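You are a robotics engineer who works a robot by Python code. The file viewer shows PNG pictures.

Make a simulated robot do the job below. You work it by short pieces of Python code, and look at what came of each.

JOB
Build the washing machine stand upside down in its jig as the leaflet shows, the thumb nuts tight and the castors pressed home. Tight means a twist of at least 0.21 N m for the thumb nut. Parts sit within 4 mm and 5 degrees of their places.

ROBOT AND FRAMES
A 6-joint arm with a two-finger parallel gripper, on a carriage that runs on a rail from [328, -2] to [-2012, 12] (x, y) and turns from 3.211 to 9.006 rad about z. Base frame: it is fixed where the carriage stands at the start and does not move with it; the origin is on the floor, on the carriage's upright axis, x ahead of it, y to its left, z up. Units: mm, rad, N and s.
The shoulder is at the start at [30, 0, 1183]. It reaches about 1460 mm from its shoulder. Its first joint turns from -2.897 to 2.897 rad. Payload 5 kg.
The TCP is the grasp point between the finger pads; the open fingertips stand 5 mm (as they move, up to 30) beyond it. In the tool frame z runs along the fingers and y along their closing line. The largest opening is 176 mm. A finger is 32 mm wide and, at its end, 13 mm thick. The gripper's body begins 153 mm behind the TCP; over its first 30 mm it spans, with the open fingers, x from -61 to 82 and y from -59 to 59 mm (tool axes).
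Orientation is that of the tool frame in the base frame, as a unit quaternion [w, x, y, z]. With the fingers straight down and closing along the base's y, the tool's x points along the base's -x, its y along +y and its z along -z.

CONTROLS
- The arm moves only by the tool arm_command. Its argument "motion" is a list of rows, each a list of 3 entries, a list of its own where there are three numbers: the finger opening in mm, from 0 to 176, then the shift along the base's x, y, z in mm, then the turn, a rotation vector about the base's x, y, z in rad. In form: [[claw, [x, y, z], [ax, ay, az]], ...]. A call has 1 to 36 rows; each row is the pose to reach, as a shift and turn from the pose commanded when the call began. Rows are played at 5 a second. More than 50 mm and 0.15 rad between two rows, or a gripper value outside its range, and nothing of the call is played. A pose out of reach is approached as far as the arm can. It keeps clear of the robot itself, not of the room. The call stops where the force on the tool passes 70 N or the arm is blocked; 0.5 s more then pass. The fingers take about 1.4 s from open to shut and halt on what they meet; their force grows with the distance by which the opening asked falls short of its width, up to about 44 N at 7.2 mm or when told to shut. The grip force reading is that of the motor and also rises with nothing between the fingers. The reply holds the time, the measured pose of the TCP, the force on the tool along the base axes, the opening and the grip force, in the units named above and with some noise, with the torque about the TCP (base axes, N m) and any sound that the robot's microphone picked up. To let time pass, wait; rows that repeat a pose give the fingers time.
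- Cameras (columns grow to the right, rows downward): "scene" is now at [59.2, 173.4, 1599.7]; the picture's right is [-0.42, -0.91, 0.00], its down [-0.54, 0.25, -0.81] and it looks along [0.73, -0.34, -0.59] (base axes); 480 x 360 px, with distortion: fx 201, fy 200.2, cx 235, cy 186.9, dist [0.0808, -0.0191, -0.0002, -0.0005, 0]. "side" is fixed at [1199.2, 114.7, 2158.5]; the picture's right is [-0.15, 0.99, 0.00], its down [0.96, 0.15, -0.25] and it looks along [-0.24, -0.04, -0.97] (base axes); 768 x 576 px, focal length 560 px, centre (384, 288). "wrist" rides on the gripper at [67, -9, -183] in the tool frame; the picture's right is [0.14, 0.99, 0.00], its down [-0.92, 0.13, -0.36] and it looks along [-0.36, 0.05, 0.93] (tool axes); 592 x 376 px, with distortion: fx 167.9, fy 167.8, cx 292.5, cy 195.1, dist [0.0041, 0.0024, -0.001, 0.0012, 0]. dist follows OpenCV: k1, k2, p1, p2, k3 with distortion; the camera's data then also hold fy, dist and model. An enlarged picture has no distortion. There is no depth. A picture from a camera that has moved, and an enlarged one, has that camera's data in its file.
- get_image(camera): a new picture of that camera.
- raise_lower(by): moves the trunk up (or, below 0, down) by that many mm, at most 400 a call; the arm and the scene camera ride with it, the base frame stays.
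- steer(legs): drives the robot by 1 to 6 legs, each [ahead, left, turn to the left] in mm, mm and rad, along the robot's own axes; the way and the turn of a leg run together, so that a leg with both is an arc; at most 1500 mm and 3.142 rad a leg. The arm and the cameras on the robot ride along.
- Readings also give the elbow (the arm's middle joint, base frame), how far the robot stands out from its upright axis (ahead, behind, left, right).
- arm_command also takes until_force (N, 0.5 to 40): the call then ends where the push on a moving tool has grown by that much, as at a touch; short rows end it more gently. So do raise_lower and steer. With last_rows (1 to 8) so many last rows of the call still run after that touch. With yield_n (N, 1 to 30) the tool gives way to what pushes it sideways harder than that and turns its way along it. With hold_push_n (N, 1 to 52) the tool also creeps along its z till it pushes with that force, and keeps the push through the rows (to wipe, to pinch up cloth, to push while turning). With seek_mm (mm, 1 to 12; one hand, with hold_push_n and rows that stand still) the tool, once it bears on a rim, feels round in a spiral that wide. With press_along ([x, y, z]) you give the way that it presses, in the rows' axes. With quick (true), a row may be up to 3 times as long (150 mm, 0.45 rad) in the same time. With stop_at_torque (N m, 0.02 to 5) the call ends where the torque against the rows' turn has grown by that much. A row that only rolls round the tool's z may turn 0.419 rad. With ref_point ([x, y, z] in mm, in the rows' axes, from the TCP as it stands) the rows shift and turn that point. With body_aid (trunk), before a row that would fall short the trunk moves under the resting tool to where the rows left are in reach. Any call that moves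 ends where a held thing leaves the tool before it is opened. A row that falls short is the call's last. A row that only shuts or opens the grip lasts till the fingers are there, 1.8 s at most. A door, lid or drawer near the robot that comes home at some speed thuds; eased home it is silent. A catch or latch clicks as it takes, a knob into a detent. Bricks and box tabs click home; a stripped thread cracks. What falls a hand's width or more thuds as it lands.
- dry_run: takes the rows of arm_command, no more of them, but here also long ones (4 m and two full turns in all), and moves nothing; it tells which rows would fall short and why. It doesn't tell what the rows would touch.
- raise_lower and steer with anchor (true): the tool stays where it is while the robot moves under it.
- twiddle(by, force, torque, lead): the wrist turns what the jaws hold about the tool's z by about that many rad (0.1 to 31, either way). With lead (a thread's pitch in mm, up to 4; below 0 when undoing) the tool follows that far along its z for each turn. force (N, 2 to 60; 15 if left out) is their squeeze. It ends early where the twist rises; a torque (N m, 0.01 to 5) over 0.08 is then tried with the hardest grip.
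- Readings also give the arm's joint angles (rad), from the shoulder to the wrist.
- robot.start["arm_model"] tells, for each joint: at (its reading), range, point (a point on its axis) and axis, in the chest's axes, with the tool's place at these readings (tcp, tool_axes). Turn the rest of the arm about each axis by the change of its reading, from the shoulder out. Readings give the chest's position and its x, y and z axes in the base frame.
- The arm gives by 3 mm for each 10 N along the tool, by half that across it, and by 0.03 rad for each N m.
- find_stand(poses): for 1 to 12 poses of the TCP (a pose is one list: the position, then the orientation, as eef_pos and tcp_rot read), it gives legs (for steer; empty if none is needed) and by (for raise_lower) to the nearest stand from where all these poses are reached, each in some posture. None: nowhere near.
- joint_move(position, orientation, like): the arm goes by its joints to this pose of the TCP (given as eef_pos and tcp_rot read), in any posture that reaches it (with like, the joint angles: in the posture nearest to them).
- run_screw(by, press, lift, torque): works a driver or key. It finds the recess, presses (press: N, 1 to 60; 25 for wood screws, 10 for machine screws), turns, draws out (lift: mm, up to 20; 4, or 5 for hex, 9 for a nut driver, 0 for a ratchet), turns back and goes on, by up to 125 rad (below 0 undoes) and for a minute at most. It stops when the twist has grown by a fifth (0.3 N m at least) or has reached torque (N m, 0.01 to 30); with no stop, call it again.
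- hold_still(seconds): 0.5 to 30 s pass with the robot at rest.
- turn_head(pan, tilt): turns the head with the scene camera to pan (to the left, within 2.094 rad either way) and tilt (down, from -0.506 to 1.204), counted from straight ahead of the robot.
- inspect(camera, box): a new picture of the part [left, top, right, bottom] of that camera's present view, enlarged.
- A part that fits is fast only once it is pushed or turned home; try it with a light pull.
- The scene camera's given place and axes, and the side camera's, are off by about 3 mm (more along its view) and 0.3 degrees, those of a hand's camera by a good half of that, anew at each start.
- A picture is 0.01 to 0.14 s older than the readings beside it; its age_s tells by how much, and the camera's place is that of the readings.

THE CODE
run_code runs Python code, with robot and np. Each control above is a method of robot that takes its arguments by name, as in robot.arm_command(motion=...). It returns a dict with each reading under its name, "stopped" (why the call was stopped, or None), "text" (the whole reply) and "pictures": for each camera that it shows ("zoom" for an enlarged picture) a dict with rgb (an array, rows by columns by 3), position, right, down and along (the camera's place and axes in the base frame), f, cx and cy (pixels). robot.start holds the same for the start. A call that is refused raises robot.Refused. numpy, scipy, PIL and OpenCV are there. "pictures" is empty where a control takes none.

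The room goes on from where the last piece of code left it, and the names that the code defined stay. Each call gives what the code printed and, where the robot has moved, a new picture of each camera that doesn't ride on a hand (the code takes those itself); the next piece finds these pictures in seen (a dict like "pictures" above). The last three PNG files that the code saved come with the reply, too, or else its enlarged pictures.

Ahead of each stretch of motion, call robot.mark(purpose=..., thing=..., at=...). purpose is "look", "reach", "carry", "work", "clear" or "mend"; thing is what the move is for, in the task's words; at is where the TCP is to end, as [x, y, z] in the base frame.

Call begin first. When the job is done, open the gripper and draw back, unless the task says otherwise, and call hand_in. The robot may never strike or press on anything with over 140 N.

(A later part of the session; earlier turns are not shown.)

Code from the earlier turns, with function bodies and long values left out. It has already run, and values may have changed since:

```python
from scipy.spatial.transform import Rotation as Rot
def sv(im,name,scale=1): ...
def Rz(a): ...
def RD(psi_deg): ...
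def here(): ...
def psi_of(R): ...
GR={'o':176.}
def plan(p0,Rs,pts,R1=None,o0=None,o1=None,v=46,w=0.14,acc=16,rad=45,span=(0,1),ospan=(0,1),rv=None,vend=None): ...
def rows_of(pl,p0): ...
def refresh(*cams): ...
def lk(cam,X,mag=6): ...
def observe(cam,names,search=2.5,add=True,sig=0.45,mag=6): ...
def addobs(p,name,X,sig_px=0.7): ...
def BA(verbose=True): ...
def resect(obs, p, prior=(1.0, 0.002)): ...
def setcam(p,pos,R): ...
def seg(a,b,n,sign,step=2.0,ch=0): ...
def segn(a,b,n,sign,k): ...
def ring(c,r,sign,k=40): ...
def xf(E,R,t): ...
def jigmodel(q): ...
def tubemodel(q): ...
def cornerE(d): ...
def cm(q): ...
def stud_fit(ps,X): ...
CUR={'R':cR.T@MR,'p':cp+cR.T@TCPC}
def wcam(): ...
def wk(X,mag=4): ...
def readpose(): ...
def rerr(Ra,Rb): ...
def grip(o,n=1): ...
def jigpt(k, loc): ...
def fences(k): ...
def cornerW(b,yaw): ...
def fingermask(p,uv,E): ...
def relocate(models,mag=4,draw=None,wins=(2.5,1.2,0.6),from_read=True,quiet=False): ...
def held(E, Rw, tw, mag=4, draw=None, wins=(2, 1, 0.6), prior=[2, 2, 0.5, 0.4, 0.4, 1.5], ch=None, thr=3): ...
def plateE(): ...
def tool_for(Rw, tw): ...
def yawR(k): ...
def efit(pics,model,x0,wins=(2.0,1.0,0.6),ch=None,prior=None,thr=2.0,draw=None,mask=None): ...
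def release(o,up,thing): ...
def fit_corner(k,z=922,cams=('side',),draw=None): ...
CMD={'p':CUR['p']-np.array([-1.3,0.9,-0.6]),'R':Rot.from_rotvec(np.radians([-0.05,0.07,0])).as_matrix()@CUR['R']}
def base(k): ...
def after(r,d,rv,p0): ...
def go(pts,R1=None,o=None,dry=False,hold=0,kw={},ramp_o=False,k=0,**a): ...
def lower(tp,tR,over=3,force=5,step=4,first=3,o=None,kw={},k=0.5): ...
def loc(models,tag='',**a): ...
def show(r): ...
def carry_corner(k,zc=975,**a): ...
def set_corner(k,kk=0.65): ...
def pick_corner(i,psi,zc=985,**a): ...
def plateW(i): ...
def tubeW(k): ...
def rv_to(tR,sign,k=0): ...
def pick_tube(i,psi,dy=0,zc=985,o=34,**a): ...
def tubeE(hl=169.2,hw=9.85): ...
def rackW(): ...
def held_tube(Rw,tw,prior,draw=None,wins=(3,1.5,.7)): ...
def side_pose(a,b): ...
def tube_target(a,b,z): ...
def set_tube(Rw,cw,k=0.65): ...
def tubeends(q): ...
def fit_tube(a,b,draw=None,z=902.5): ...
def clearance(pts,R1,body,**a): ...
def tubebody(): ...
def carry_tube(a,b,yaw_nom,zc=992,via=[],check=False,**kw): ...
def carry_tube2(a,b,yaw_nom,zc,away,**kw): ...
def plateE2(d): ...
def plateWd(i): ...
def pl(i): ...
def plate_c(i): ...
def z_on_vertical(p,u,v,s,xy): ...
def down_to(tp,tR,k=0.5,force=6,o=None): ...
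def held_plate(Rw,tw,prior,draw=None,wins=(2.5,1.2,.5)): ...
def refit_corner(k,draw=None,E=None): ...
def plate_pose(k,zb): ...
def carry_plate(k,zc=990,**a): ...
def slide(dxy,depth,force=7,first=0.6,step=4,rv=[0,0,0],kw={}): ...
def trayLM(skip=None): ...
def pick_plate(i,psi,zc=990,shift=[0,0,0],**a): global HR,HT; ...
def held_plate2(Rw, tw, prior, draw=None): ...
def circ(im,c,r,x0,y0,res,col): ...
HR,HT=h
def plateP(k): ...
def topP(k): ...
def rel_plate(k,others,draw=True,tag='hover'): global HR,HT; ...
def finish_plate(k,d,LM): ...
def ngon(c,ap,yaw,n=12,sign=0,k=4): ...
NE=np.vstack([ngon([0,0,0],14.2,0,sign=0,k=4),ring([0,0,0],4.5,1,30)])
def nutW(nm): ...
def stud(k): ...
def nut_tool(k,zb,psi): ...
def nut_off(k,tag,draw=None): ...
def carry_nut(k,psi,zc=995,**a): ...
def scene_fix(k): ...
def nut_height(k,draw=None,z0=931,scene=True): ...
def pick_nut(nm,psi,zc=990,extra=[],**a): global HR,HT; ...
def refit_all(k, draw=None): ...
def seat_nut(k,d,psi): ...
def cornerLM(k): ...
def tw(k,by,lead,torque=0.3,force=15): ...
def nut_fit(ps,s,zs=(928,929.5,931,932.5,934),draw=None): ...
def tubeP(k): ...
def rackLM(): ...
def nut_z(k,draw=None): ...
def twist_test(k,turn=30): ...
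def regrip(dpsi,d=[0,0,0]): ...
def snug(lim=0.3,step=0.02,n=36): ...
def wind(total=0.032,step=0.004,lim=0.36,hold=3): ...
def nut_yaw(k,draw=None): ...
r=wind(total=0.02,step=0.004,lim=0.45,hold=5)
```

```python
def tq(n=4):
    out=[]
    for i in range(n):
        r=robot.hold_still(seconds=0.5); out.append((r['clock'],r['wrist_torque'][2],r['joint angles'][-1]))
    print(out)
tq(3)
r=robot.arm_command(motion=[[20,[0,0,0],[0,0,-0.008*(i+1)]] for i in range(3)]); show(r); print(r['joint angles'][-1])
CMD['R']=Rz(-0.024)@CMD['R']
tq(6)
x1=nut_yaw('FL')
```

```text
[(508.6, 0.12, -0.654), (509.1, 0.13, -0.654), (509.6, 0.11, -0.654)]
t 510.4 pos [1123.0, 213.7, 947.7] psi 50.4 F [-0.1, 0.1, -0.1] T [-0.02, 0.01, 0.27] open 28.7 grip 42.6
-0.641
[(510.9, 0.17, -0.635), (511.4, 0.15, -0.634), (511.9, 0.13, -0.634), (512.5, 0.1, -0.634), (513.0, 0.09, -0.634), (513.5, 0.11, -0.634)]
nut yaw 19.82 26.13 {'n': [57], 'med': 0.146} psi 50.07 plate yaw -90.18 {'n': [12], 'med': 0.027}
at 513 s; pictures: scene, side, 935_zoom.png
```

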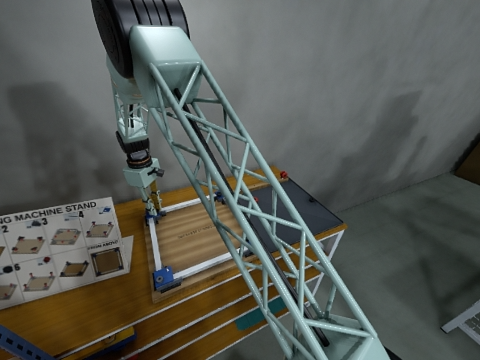

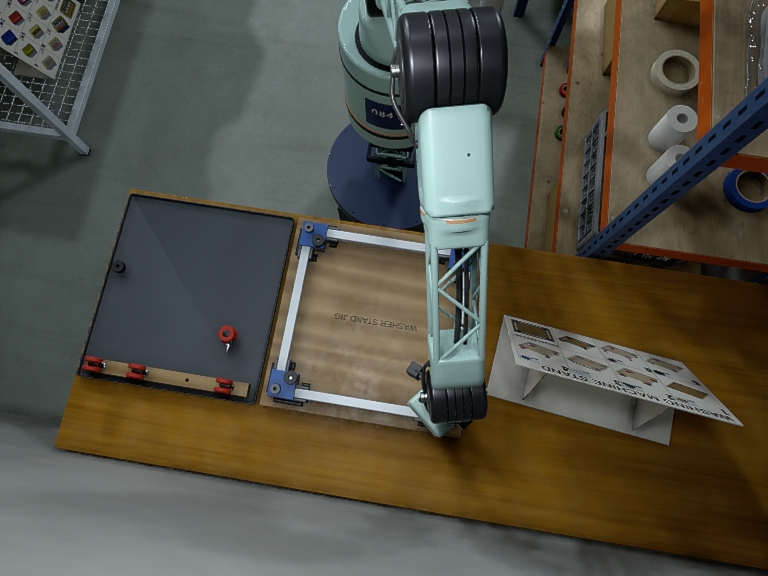

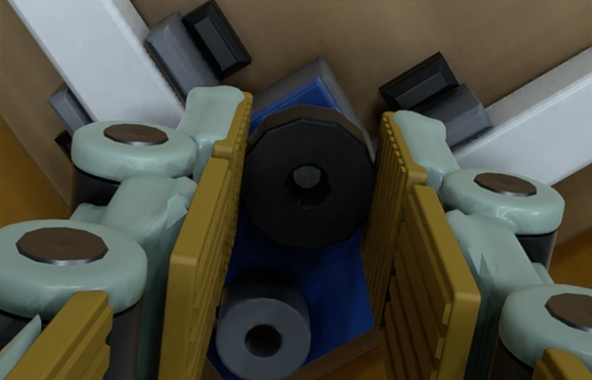

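```python
r,t=snug(lim=0.3,step=0.02,n=12)
print(r['text'].split('\n')[-3:])
x1=nut_yaw('FL')
```

```text
t 517.1 pos [1123.0, 213.6, 947.7] psi 40.7 F [0.9, 0.4, -0.2] T [0.0, -0.01, 0.01] open 28.3 grip 41.5
   | stopped in row 10: the torque grew by the amount asked; the commanded pose is now the measured one
turned deg -9.271967830237827
['chest axes: [[1.0, -0.0016, 0.0], [0.0016, 1.0, 0.0], [0.0, 0.0, 1.0]]', 'head pan, tilt: [-0.433, 0.635]', 'stopped in row 10: the torque grew by the amount asked; the commanded pose is now the measured one']
nut yaw 7.76 6.87 {'n': [54], 'med': 0.116} psi 40.80 plate yaw -89.51 {'n': [16], 'med': 0.063}
at 517 s; pictures: scene, side, 943_zoom.png
```

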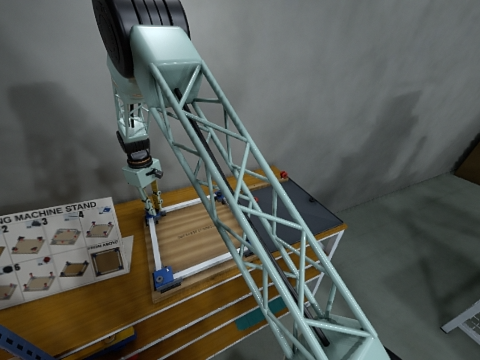

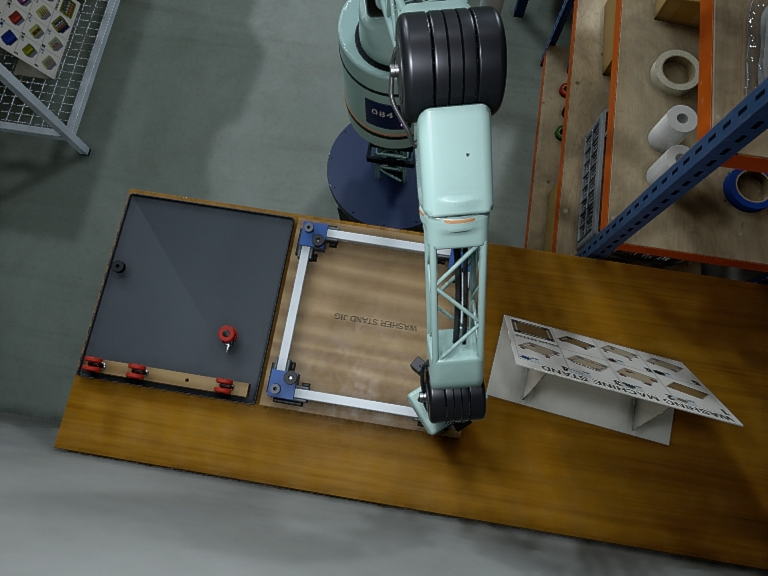

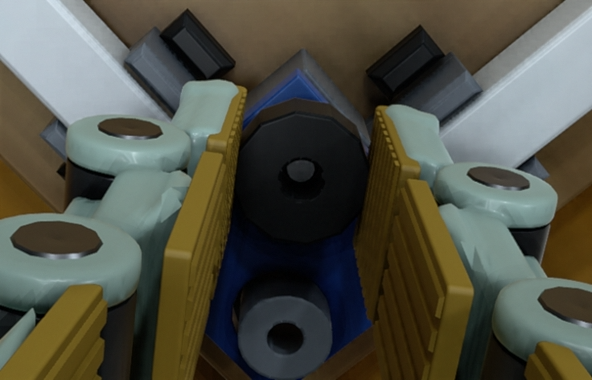

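```python
def nut_hover(k,psi,zc=990,extra=None,**a):
    s=stud(k); p0=CMD['p']
    robot.mark(purpose='reach',thing='thumb nut',at=[round(s[0]),round(s[1]),948])
    go([[p0[0],p0[1],zc],[s[0],s[1],zc],[s[0],s[1],960]],RD(psi),o=42,**a)
    loc(cornerLM(k),'hover')
    pw=wk(s+[0,0,10],6); res=[]
    for y0 in range(0,30,5):
        x,info=efit([pw],lambda q:xf(NE,Rz(np.radians(q[2])),[q[0],q[1],929.9]),[s[0],s[1],y0],wins=(2,1,.5),prior=[2,2,10],thr=1.5,mask=fingermask); res.append((info['med']/info['n'][0],x,info))
    res.sort(key=lambda t:t[0]); x=res[0][1]; print('nut',x,'stud',s,res[0][2],res[1][1],res[2][1])
    efit([pw],lambda q:xf(NE,Rz(np.radians(q[2])),[q[0],q[1],929.9]),x,wins=(.5,),prior=[2,2,10],thr=1.5,mask=fingermask,draw=['a.png'])
    return x
refresh('side')
for k in ('FR','NR'): refit_all(k)
release(42,40,'thumb nut')
xn=nut_hover('FR',-15)
```

```text
FR [1148.36 -136.79  923.    179.23] moved [ 0.18 -0.05 -0.    0.49] off [-1.02 -0.57] {'n': [128], 'med': 0.083}
NR [ 769.26 -133.41  923.     89.51] moved [ 0.56 -0.5  -0.    0.38] off [-0.13  0.18] {'n': [140], 'med': 0.078}
t 517.6 pos [1123.0, 213.6, 947.7] psi 40.7 F [-0.3, 0.4, 0.2] T [0.01, 0.0, -0.01] open 42.2 grip 0.0
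   | mean force: [-0.1, -0.13, 0.18]
t 520.3 pos [1119.4, -108.0, 961.0] psi -14.5 F [0.6, 0.6, 0.4] T [-0.01, -0.06, 0.0] open 42.2 grip 0.1
   read [1119.78 -107.19  961.16] -cmd [0.08 0.16 1.16] [0.68 0.1  0.63]
located [1119.96 -107.84  960.54] -aim [ 0.18 -0.65 -0.62] [ 0.02 -0.   -0.16] -read [ 0.18 -0.65 -0.62] [ 0.02 -0.   -0.16] {'n': [71, 77, 91], 'med': 0.121}
   located - cmd [ 0.26 -0.49  0.54] [0.71 0.1  0.47]
nut [1119.62 -107.56    3.82] stud [1119.7  -107.35  921.7 ] {'n': [63], 'med': 0.124} [1119.63 -107.6    31.26] [1119.67 -107.55    2.9 ]
at 520 s; pictures: scene, side, a.png
```

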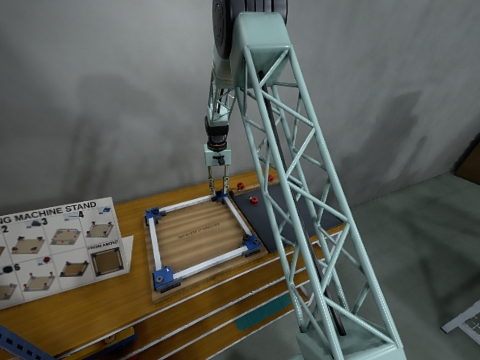

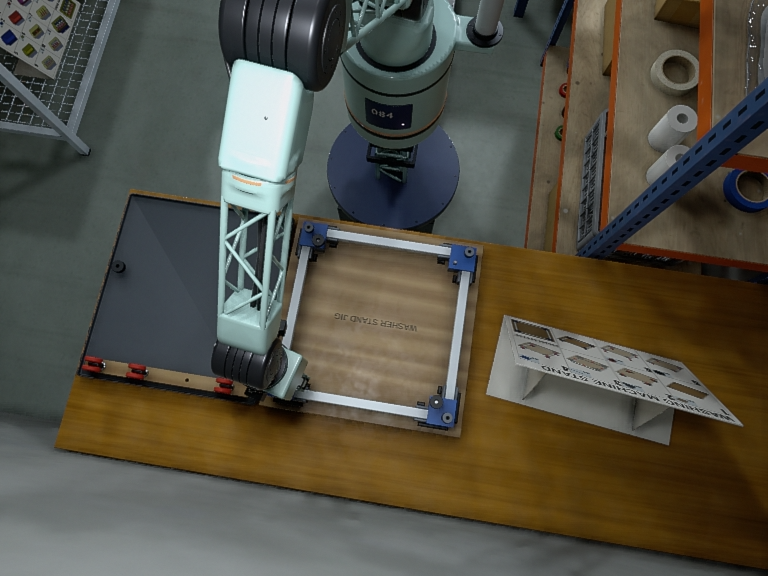

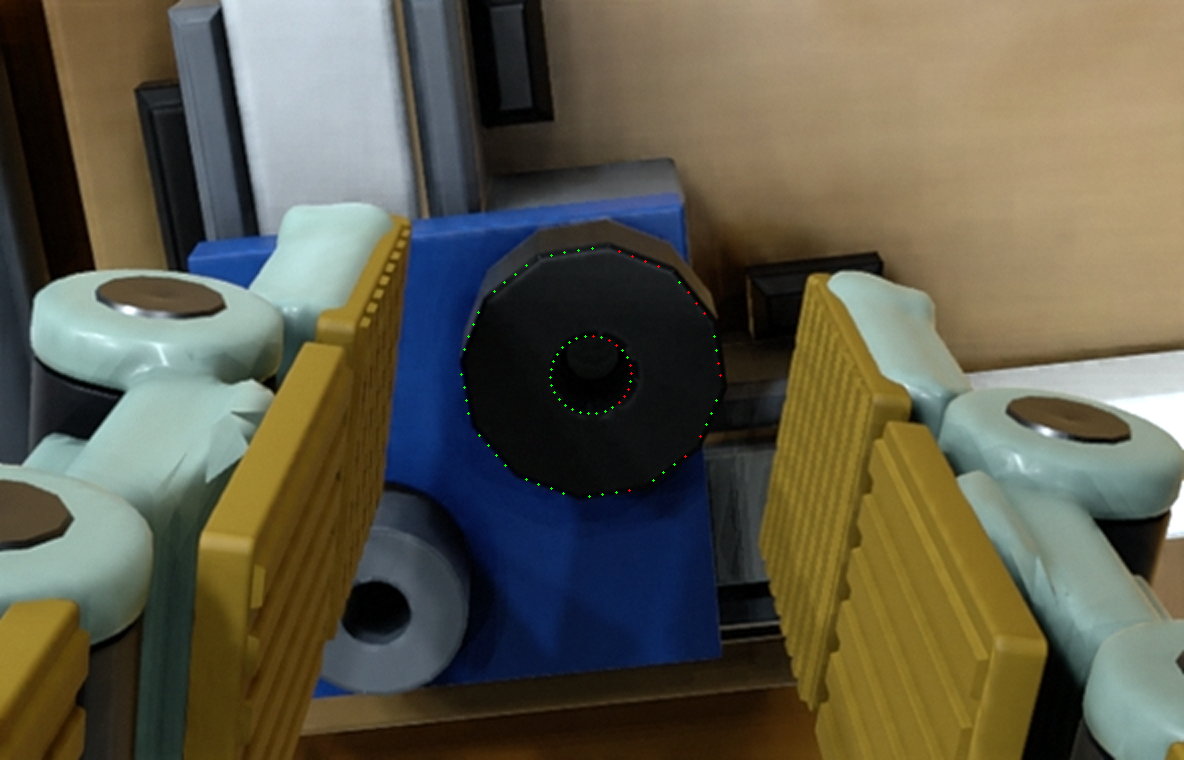

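```python
def nut_snug(k,xn,psi,lim=0.38):
    psi=xn[2]+30*round((psi-xn[2])/30); R=RD(psi)
    p0,Rs=base(0.8); d=np.array([xn[0],xn[1],948])-p0; rv=Rot.from_matrix(R@Rs.T).as_rotvec(); n=3
    rows=[[42,(d*[1,1,(i+1)/n]).tolist(),(rv*min(1,(i+1)/(n-1))).tolist()] for i in range(n)]+[[20,d.tolist(),rv.tolist()]]
    r=robot.arm_command(motion=rows); show(r); GR['o']=20; after(r,d,rv,p0)
    assert 27<r['opening']<31.5
    robot.mark(purpose='work',thing='thumb nut',at=[round(xn[0]),round(xn[1]),948])
    r,t=snug(lim=lim,step=0.03,n=28); return r,t
r,t=nut_snug('FR',xn,-27)
x1=nut_yaw('FR')
```

```text
t 522.3 pos [1118.7, -108.7, 947.4] psi -25.9 F [2.0, 0.0, 0.3] T [-0.02, -0.04, 0.0] open 28.9 grip 42.8
   read [1119.67 -107.16  947.74] -cmd [0.25 0.01 0.17] [ 0.49 -0.16  0.57]
t 527.6 pos [1118.3, -108.3, 947.3] psi -48.2 F [0.7, 2.9, 0.4] T [0.01, -0.03, -0.12] open 27.8 grip 38.6
   | stopped in row 15: the torque grew by the amount asked; the commanded pose is now the measured one
turned deg -22.00963900370374
nut yaw 17.39 21.53 {'n': [52], 'med': 0.14} psi -48.00 plate yaw 181.90 {'n': [14], 'med': 0.109}
at 528 s; pictures: scene, side, 965_zoom.png
```

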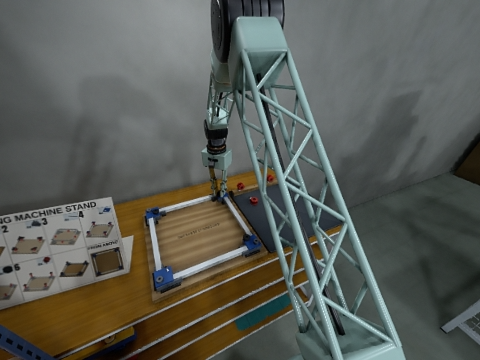

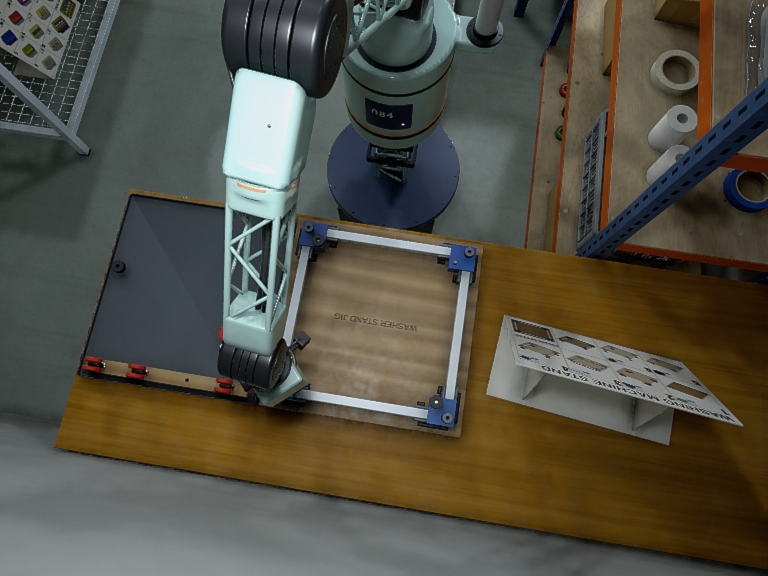

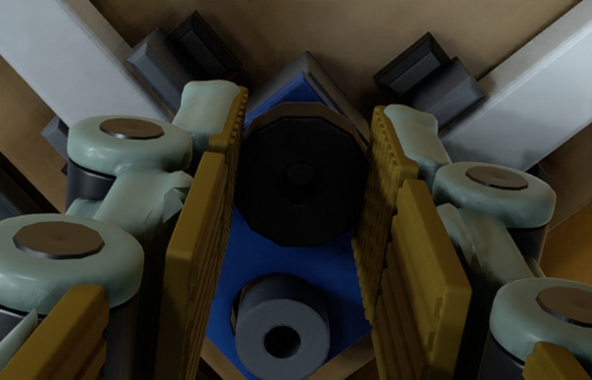

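```python
s=stud('FR'); acc=[]
for i in range(6):
    pw=wk(s+[0,0,10],6); acc.append(pw['rgb'].astype(float))
pw['rgb']=np.mean(acc,0).astype(np.uint8)
im=(255*(np.mean(acc,0)/255.)**0.45).astype(np.uint8); sv(im,'a.png',2)
pw2=dict(pw); pw2['rgb']=im
for y0 in range(0,30,5):
    x,info=efit([pw2],lambda q:xf(NE,Rz(np.radians(q[2])),[q[0],q[1],929.9]),[s[0],s[1],y0],wins=(1.5,1,.5),prior=[2,2,10],thr=2); print(x,info)
```

```text
[1119.87 -105.97   -4.29] {'n': [62], 'med': 0.283}
[1119.98 -105.96    2.  ] {'n': [50], 'med': 0.154}
[1119.52 -106.11   15.7 ] {'n': [59], 'med': 0.22}
[1119.67 -106.09   18.35] {'n': [66], 'med': 0.242}
[1120.06 -106.08   20.23] {'n': [63], 'med': 0.269}
[1119.66 -105.91   22.33] {'n': [67], 'med': 0.205}
at 528 s; pictures: a.png
```

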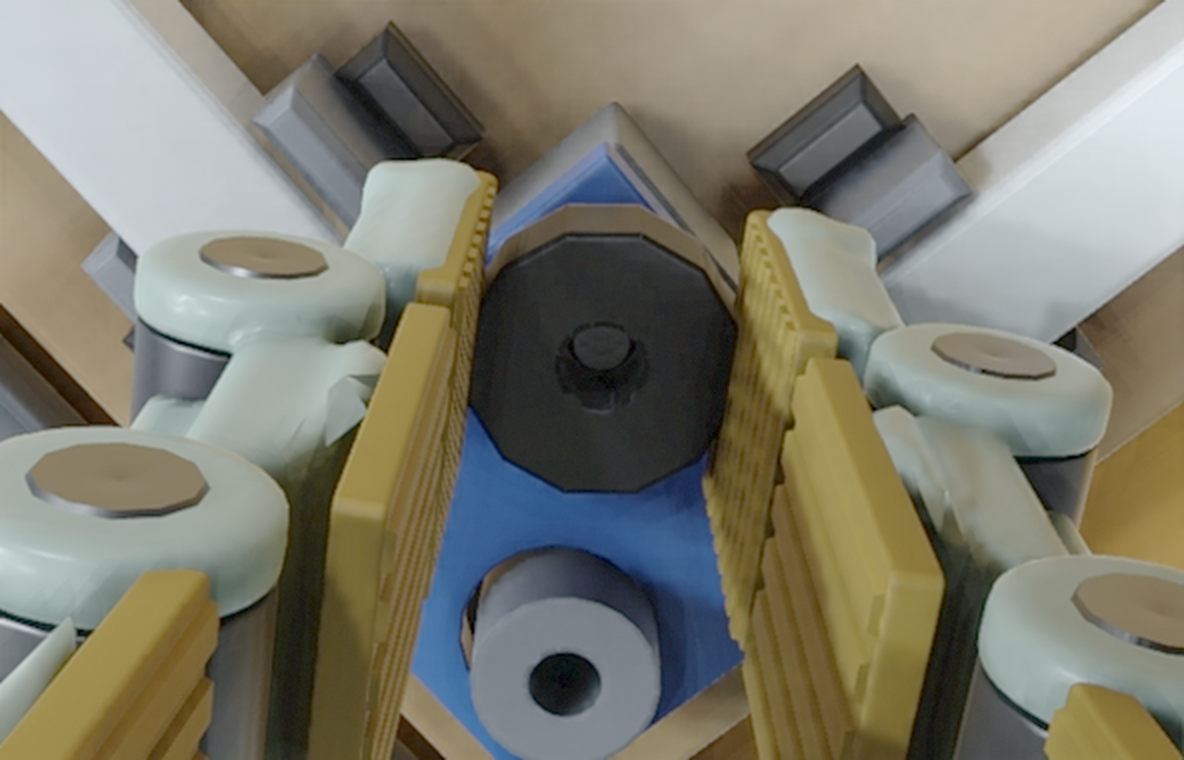

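```python
release(42,40,'thumb nut')
xn=nut_hover('NR',50)
```

```text
t 528.4 pos [1118.4, -108.3, 947.3] psi -47.5 F [1.3, 0.0, 0.4] T [-0.02, -0.01, -0.05] open 41.7 grip 0.1
   | mean force: [0.16, 0.49, 0.26]
t 532.0 pos [799.6, -105.2, 959.0] psi 50.8 F [0.7, -0.7, 0.5] T [0.07, -0.02, 0.02] open 41.7 grip 0.1
   read [ 799.56 -104.3   959.23] -cmd [ 1.    0.3  -0.77] [0.11 0.78 0.9 ]
located [ 799.14 -103.91  958.82] -aim [-0.42  0.4  -0.42] [ 0.06 -0.02 -0.04] -read [-0.42  0.4  -0.42] [ 0.06 -0.02 -0.04] {'n': [134, 130, 42], 'med': 0.085}
   located - cmd [ 0.58  0.7  -1.18] [0.17 0.75 0.86]
nut [ 798.84 -104.36   22.33] stud [ 798.56 -104.61  921.7 ] {'n': [55], 'med': 0.097} [ 798.8  -104.31   21.12] [ 798.82 -104.33   21.71]
at 532 s; pictures: scene, side, a.png
```

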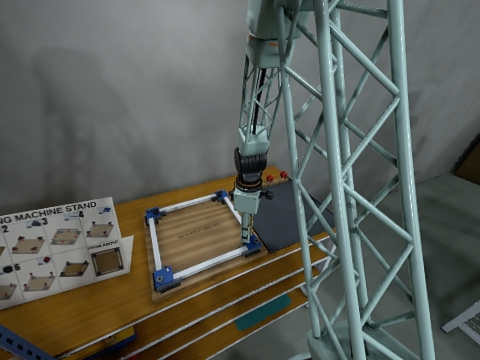

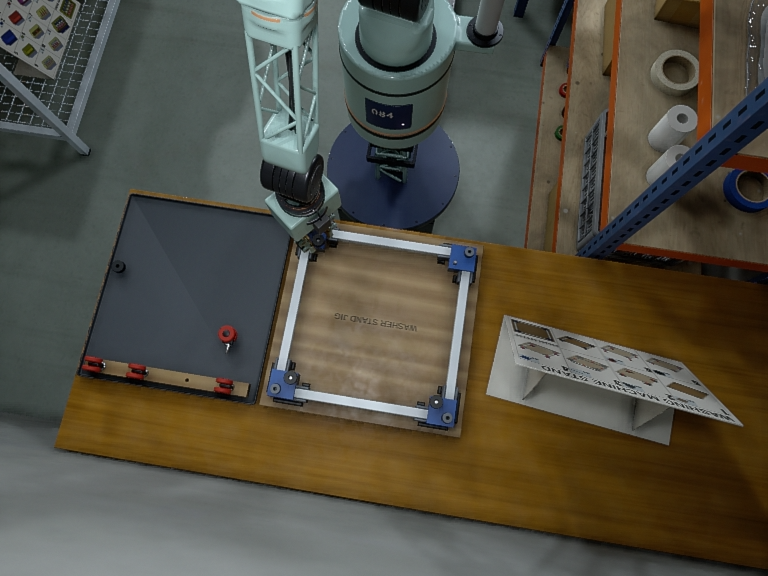

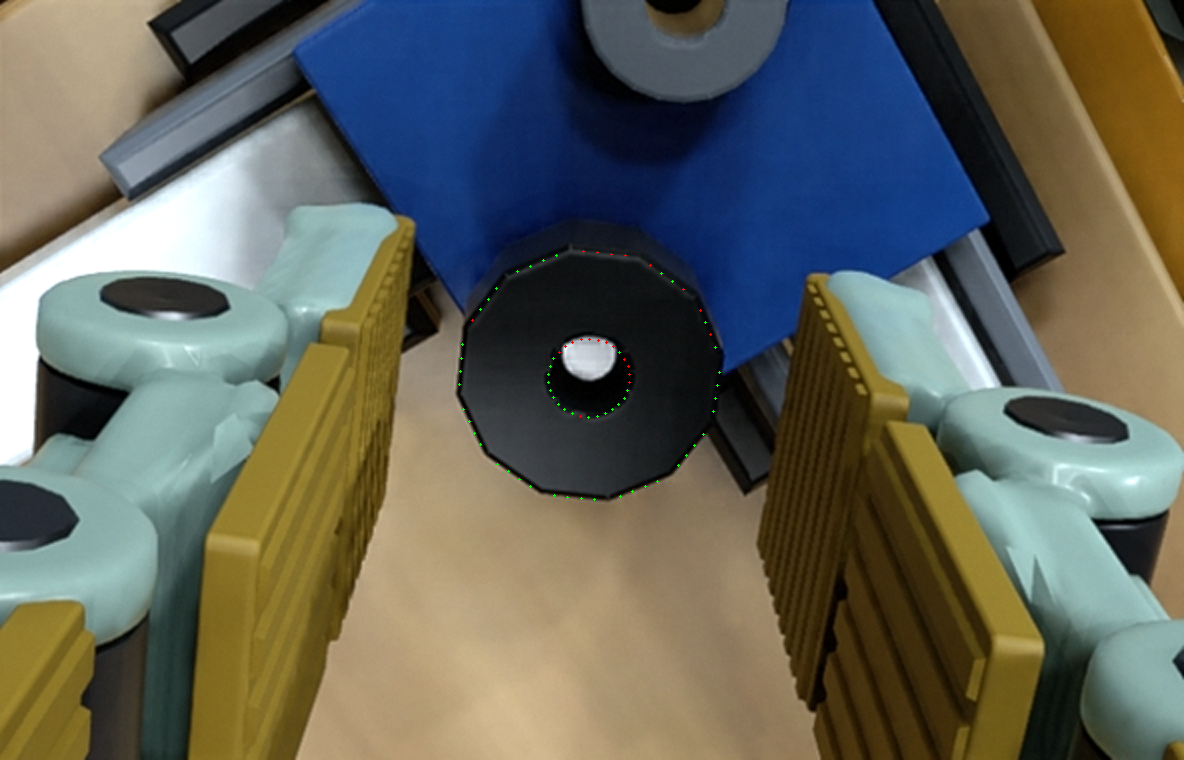

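```python
r,t=nut_snug('NR',xn,52)
x1=nut_yaw('NR',draw='a.png')
```

```text
t 533.6 pos [797.6, -104.3, 946.9] psi 52.6 F [1.8, 0.0, 0.2] T [-0.02, -0.1, -0.02] open 30.1 grip 39.6
   read [ 797.51 -103.79  947.33] -cmd [-0.87  1.13 -1.62] [-0.16  0.56  1.02]
t 536.5 pos [797.6, -104.2, 946.9] psi 42.2 F [0.7, 0.8, 0.0] T [0.03, -0.01, -0.16] open 30.1 grip 39.1
   | stopped in row 7: the torque grew by the amount asked; the commanded pose is now the measured one
turned deg -10.321002289854619
nut yaw 10.82 12.95 {'n': [50], 'med': 0.104} psi 42.35 plate yaw 89.15 {'n': [11], 'med': 0.06}
at 537 s; pictures: scene, side, a.png
```

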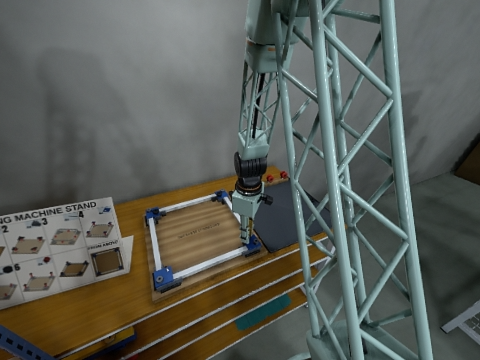

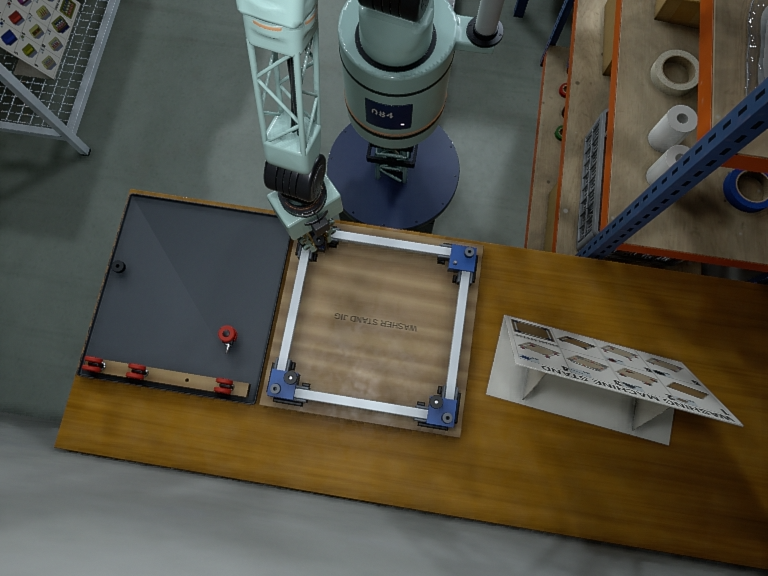

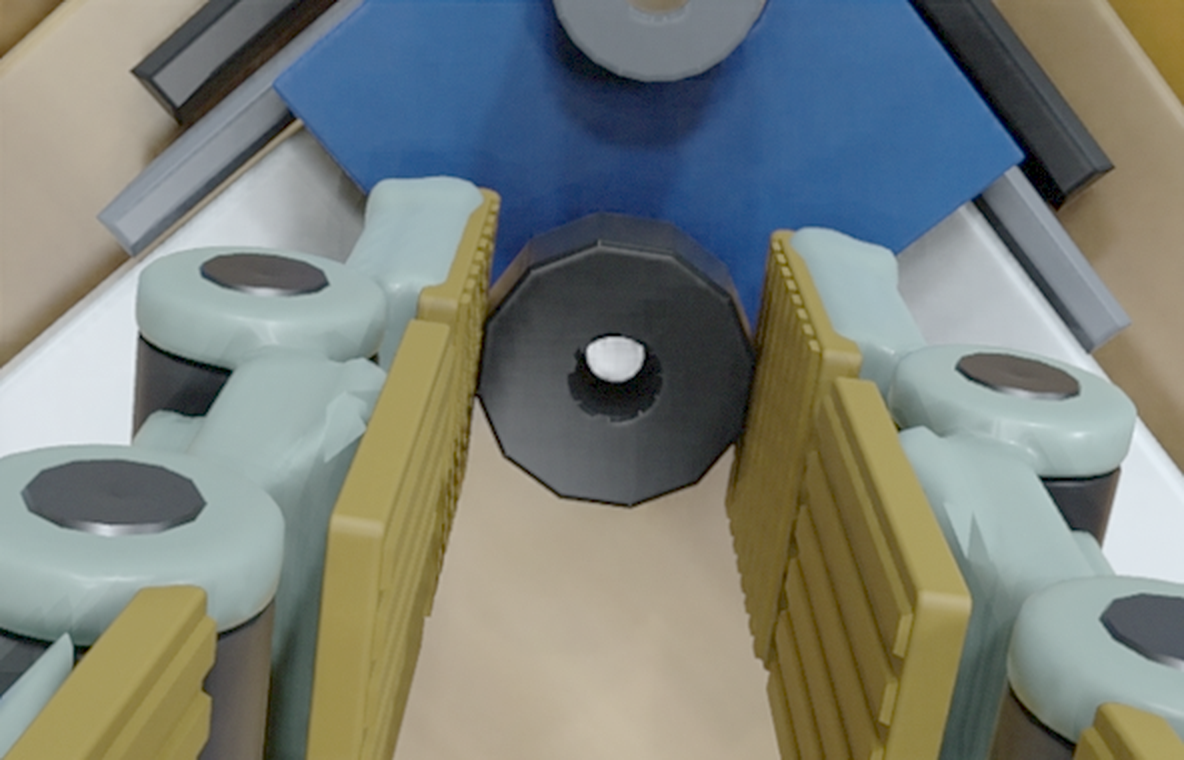

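```python
refresh('side'); refit_all('NL')
release(42,40,'thumb nut')
pick_nut('nut1',15)
```

```text
NL [772.02 247.08 923.    -0.49] moved [ 0.22  0.08 -0.   -0.31] off [-0.01  0.67] {'n': [144], 'med': 0.084}
t 537.1 pos [797.7, -104.2, 946.9] psi 42.5 F [-0.3, -0.4, -0.2] T [-0.01, -0.01, 0.0] open 41.7 grip 0.0
   | mean force: [-0.28, -0.08, 0.03]
t 540.6 pos [919.1, -575.9, 904.1] psi 15.9 F [-0.5, 0.4, -0.3] T [-0.08, -0.02, -0.01] open 41.7 grip 0.0
   read [ 919.64 -575.2   904.82] -cmd [ 0.57  1.36 -0.18] [0.47 0.58 1.33]
located [ 918.4  -576.    904.08] -aim [-1.23 -0.8  -0.74] [-0.    0.01 -0.  ] -read [-1.23 -0.8  -0.74] [-0.    0.01 -0.  ] {'n': [73], 'med': 0.163}
   located - cmd [-0.67  0.56 -0.92] [0.47 0.59 1.33]
t 541.3 pos [918.8, -577.6, 893.9] psi 14.8 F [0.9, -0.3, 0.0] T [0.05, 0.0, -0.02] open 41.7 grip 0.2
   read [ 919.05 -576.66  894.43] -cmd [-0.48  0.29 -1.62] [0.12 0.74 1.18]
t 542.5 pos [918.8, -577.4, 893.9] psi 14.9 F [0.5, 0.0, -0.9] T [-0.03, -0.02, -0.01] open 28.9 grip 42.9
   | mean force: [-0.07, 0.01, 0.09]
located [ 919.36 -576.16  894.47] -aim [0.31 0.51 0.04] [ 0. -0. -0.] -read [0.31 0.51 0.04] [ 0. -0. -0.] {'n': [27], 'med': 0.227}
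   located - cmd [-0.17  0.79 -1.57] [0.12 0.74 1.18]
held: change [ 0.57  0.3  -0.   -0.    0.   -0.8 ] {'n': [43], 'med': 0.124} world [ 919.64 -576.26  876.25] yaw 13.80 tool [-0.36 -0.13 18.22]
at 543 s; pictures: scene, side, a.png
```

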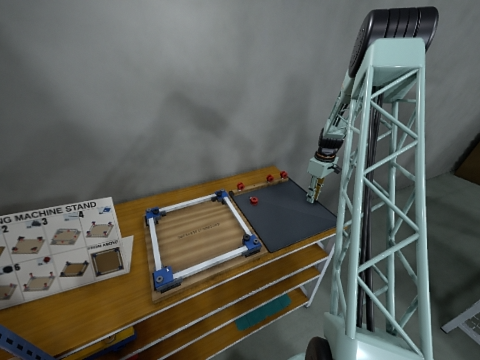

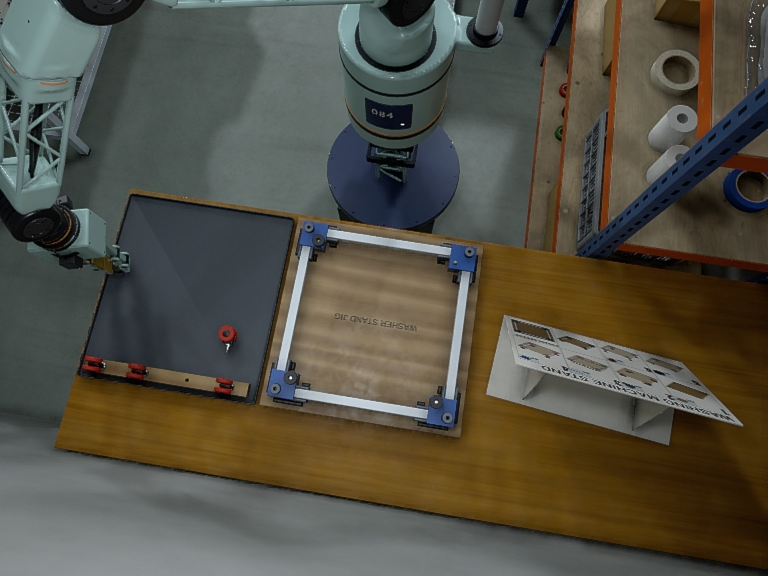

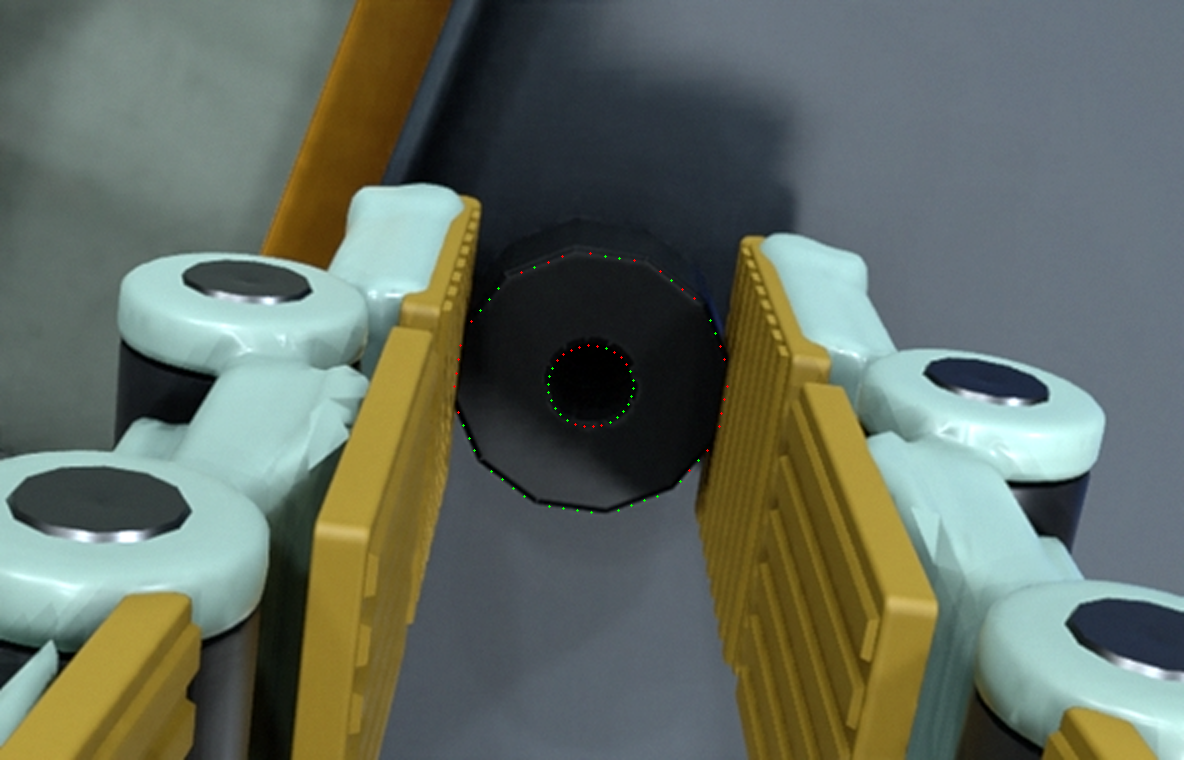

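```python
HT=HT+[0.45,0,0]
carry_nut('NL',15)
d=nut_off('NL','hover')
Rw=CUR['R']@HR; tw_=CUR['p']+CUR['R']@HT
HR2,HT2=held(NE,Rw,tw_,prior=[2,2,.05,.02,.02,5],mag=6,draw=['a.png'],thr=2,wins=(1.2,.8,.5))
print(HT,HT2)
```

```text
t 547.6 pos [800.7, 218.5, 959.3] psi 16.1 F [-0.5, 0.2, 0.8] T [0.02, -0.02, -0.02] open 28.9 grip 43.6
   read [801.1  219.99 960.13] -cmd [ 0.23  2.05 -1.29] [0.33 0.58 1.25]
located [801.98 220.42 960.28] -aim [0.88 0.43 0.15] [ 0.   -0.03 -0.02] -read [0.88 0.43 0.15] [ 0.   -0.03 -0.02] {'n': [121, 123], 'med': 0.095}
   located - cmd [ 1.11  2.48 -1.14] [0.33 0.55 1.23]
nut bottom - stud top [0.76 2.69 2.16]
held: change [ 0.38  0.03  0.   -0.    0.    0.22] {'n': [41], 'med': 0.081} world [802.13 220.4  942.06] yaw 15.39 tool [-0.28 -0.21 18.22]
[ 0.09 -0.13 18.22] [-0.28 -0.21 18.22]
at 548 s; pictures: scene, side, a.png
```

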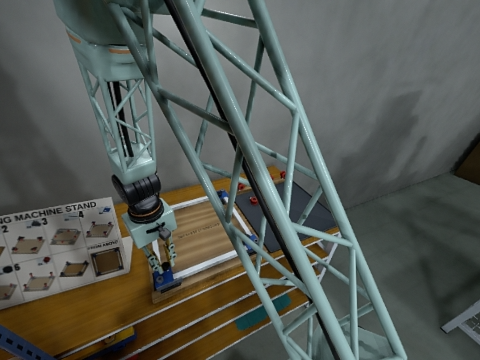

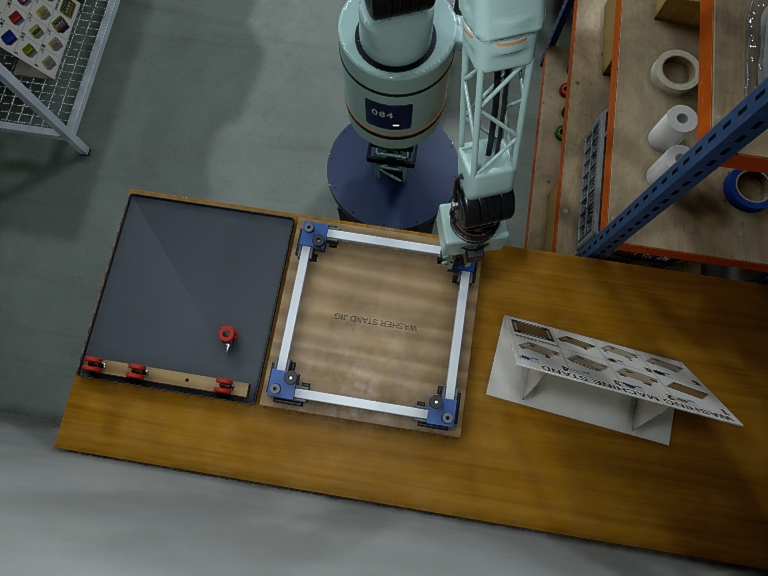

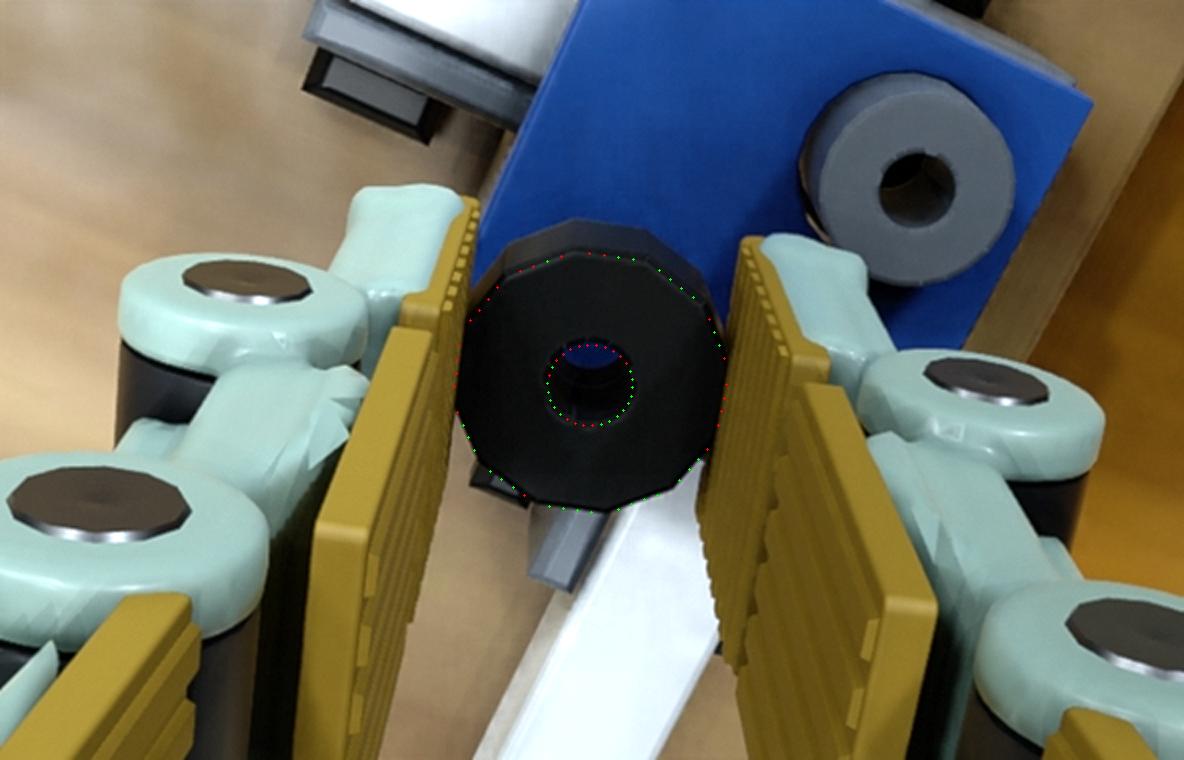

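```python
HT=np.array([-0.15,-0.2,18.22])
tp,tR=nut_tool('NL',922.9,15); down_to(tp,tR,k=0.85,force=4); d=nut_off('NL','align')
assert np.hypot(*d[:2])<1.3
r=slide([-d[0],-d[1]],d[2]+9.5,force=5,first=0.5,step=2.5)
d=nut_off('NL','down')
if r['stopped']: CMD['p'][2]=CUR['p'][2]
```

```text
t 548.4 pos [798.4, 216.2, 960.1] psi 15.2 F [0.0, -0.9, 0.2] T [0.03, -0.02, 0.02] open 28.9 grip 42.4
   read [799.06 217.62 959.83] -cmd [-0.61  1.79 -0.46] [0.23 0.59 1.21]
located [800.75 217.76 959.18] -aim [ 1.69  0.14 -0.65] [ 0.02 -0.04 -0.  ] -read [ 1.69  0.14 -0.65] [ 0.02 -0.04 -0.  ] {'n': [125, 126, 33], 'med': 0.094}
   located - cmd [ 1.08  1.93 -1.11] [0.25 0.55 1.21]
nut bottom - stud top [ 0.09 -0.19  1.06]
t 549.9 pos [800.2, 217.0, 952.7] psi 15.2 F [-0.6, 0.1, -0.3] T [-0.04, 0.03, 0.01] open 28.9 grip 42.6
   | stopped in row 5: the force on the tool changed by as much as was asked; the commanded pose now lies on the row's line, as far along as the tool got
   read [800.59 218.3  952.93] -cmd [1.   2.27 3.2 ] [0.18 0.66 1.23]
   went down 6.253318109333918
located [800.97 218.17 953.05] -aim [ 0.38 -0.13  0.13] [-0.01 -0.05  0.02] -read [ 0.38 -0.13  0.13] [-0.01 -0.05  0.02] {'n': [124, 123], 'med': 0.096}
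   located - cmd [1.38 2.14 0.13] [0.17 0.61 1.25]
nut bottom - stud top [ 0.26  0.16 -5.07]
at 550 s; pictures: scene, side, 1016_zoom.png, 1019_zoom.png, 1020_zoom.png
```

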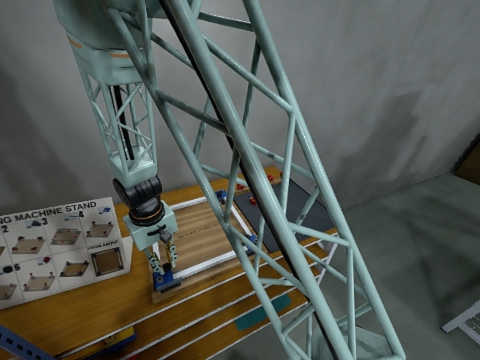

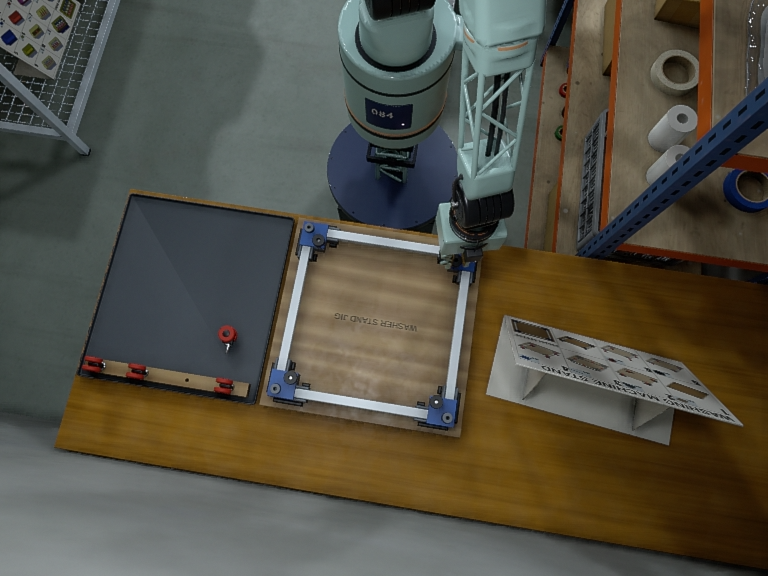

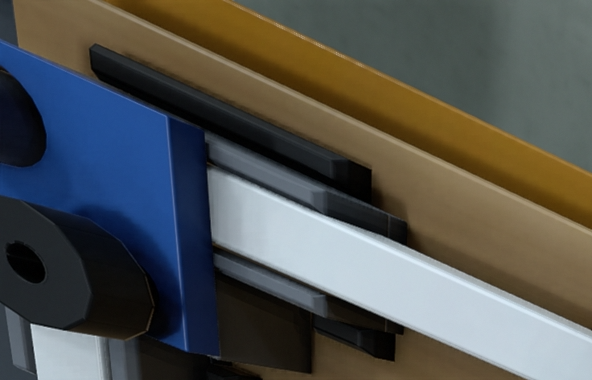

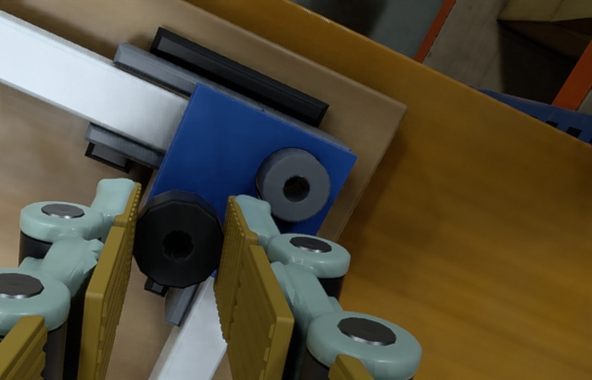

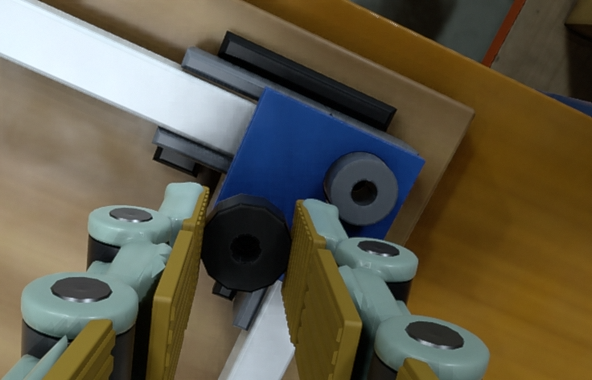

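```python
robot.mark(purpose='work',thing='thumb nut',at=[801,218,951])
r=tw('NL',31,0.6,torque=0.38)
```

```text
t 617.7 pos [799.4, 216.0, 952.3] psi -126.3 F [-0.1, 0.3, -1.0] T [0.01, -0.04, -0.03] open 43.5 grip 0.2
   | mean force: [-0.22, -0.03, -0.7]
   | fingers rolled: 21.293
   | strokes: 8
[-0.401, 0.534, 0.0, 2.297, 0.016, 0.311, 2.588]
located [801.01 216.82 951.78] -aim [0.89 1.07 0.27] [ 0.01 -0.01  0.  ] -read [0.89 1.07 0.27] [ 0.01 -0.01  0.  ] {'n': [47], 'med': 0.073}
   located - cmd [0.89 1.07 0.27] [ 0.01 -0.01  0.  ]
at 618 s; pictures: scene, side, 1024_zoom.png
```

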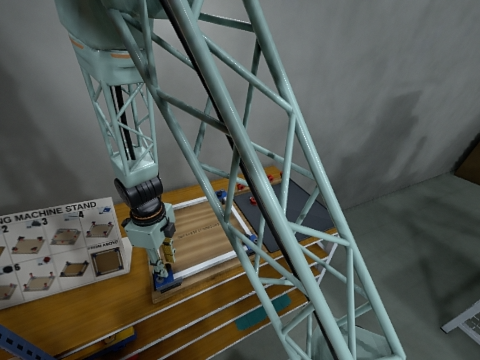

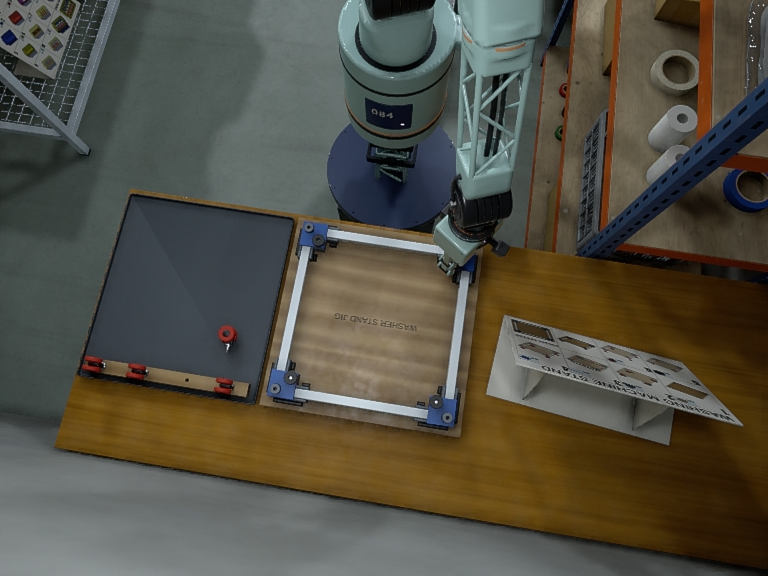

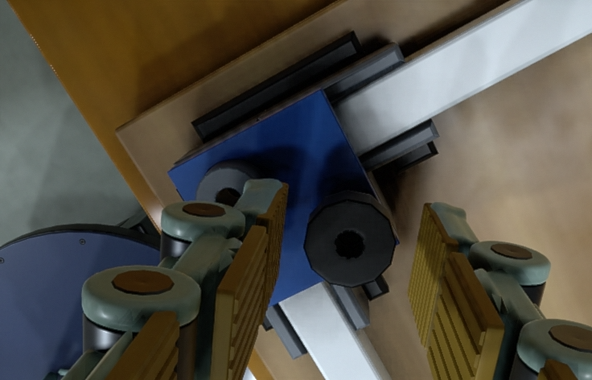

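```python
r=tw('NL',31,0.5,torque=0.38)
```

```text
t 656.2 pos [799.7, 215.9, 951.8] psi -17.1 F [-0.6, -0.4, -0.6] T [-0.02, -0.02, 0.02] open 42.9 grip 0.1
   | mean force: [0.09, -0.16, -0.12]
   | fingers rolled: 4.224
   | strokes: 5
   | stopped: the twist at the wrist rose to the torque asked for
[-0.405, 0.534, 0.0, 2.304, -0.005, 0.298, 0.705]
located [801.22 217.12 951.85] -aim [ 0.1  -1.08 -0.23] [ 0.01 -0.03 -0.03] -read [ 0.1  -1.08 -0.23] [ 0.01 -0.03 -0.03] {'n': [46, 118], 'med': 0.133}
   located - cmd [ 0.1  -1.08 -0.23] [ 0.01 -0.03 -0.03]
at 656 s; pictures: scene, side, 1028_zoom.png, 1029_zoom.png
```

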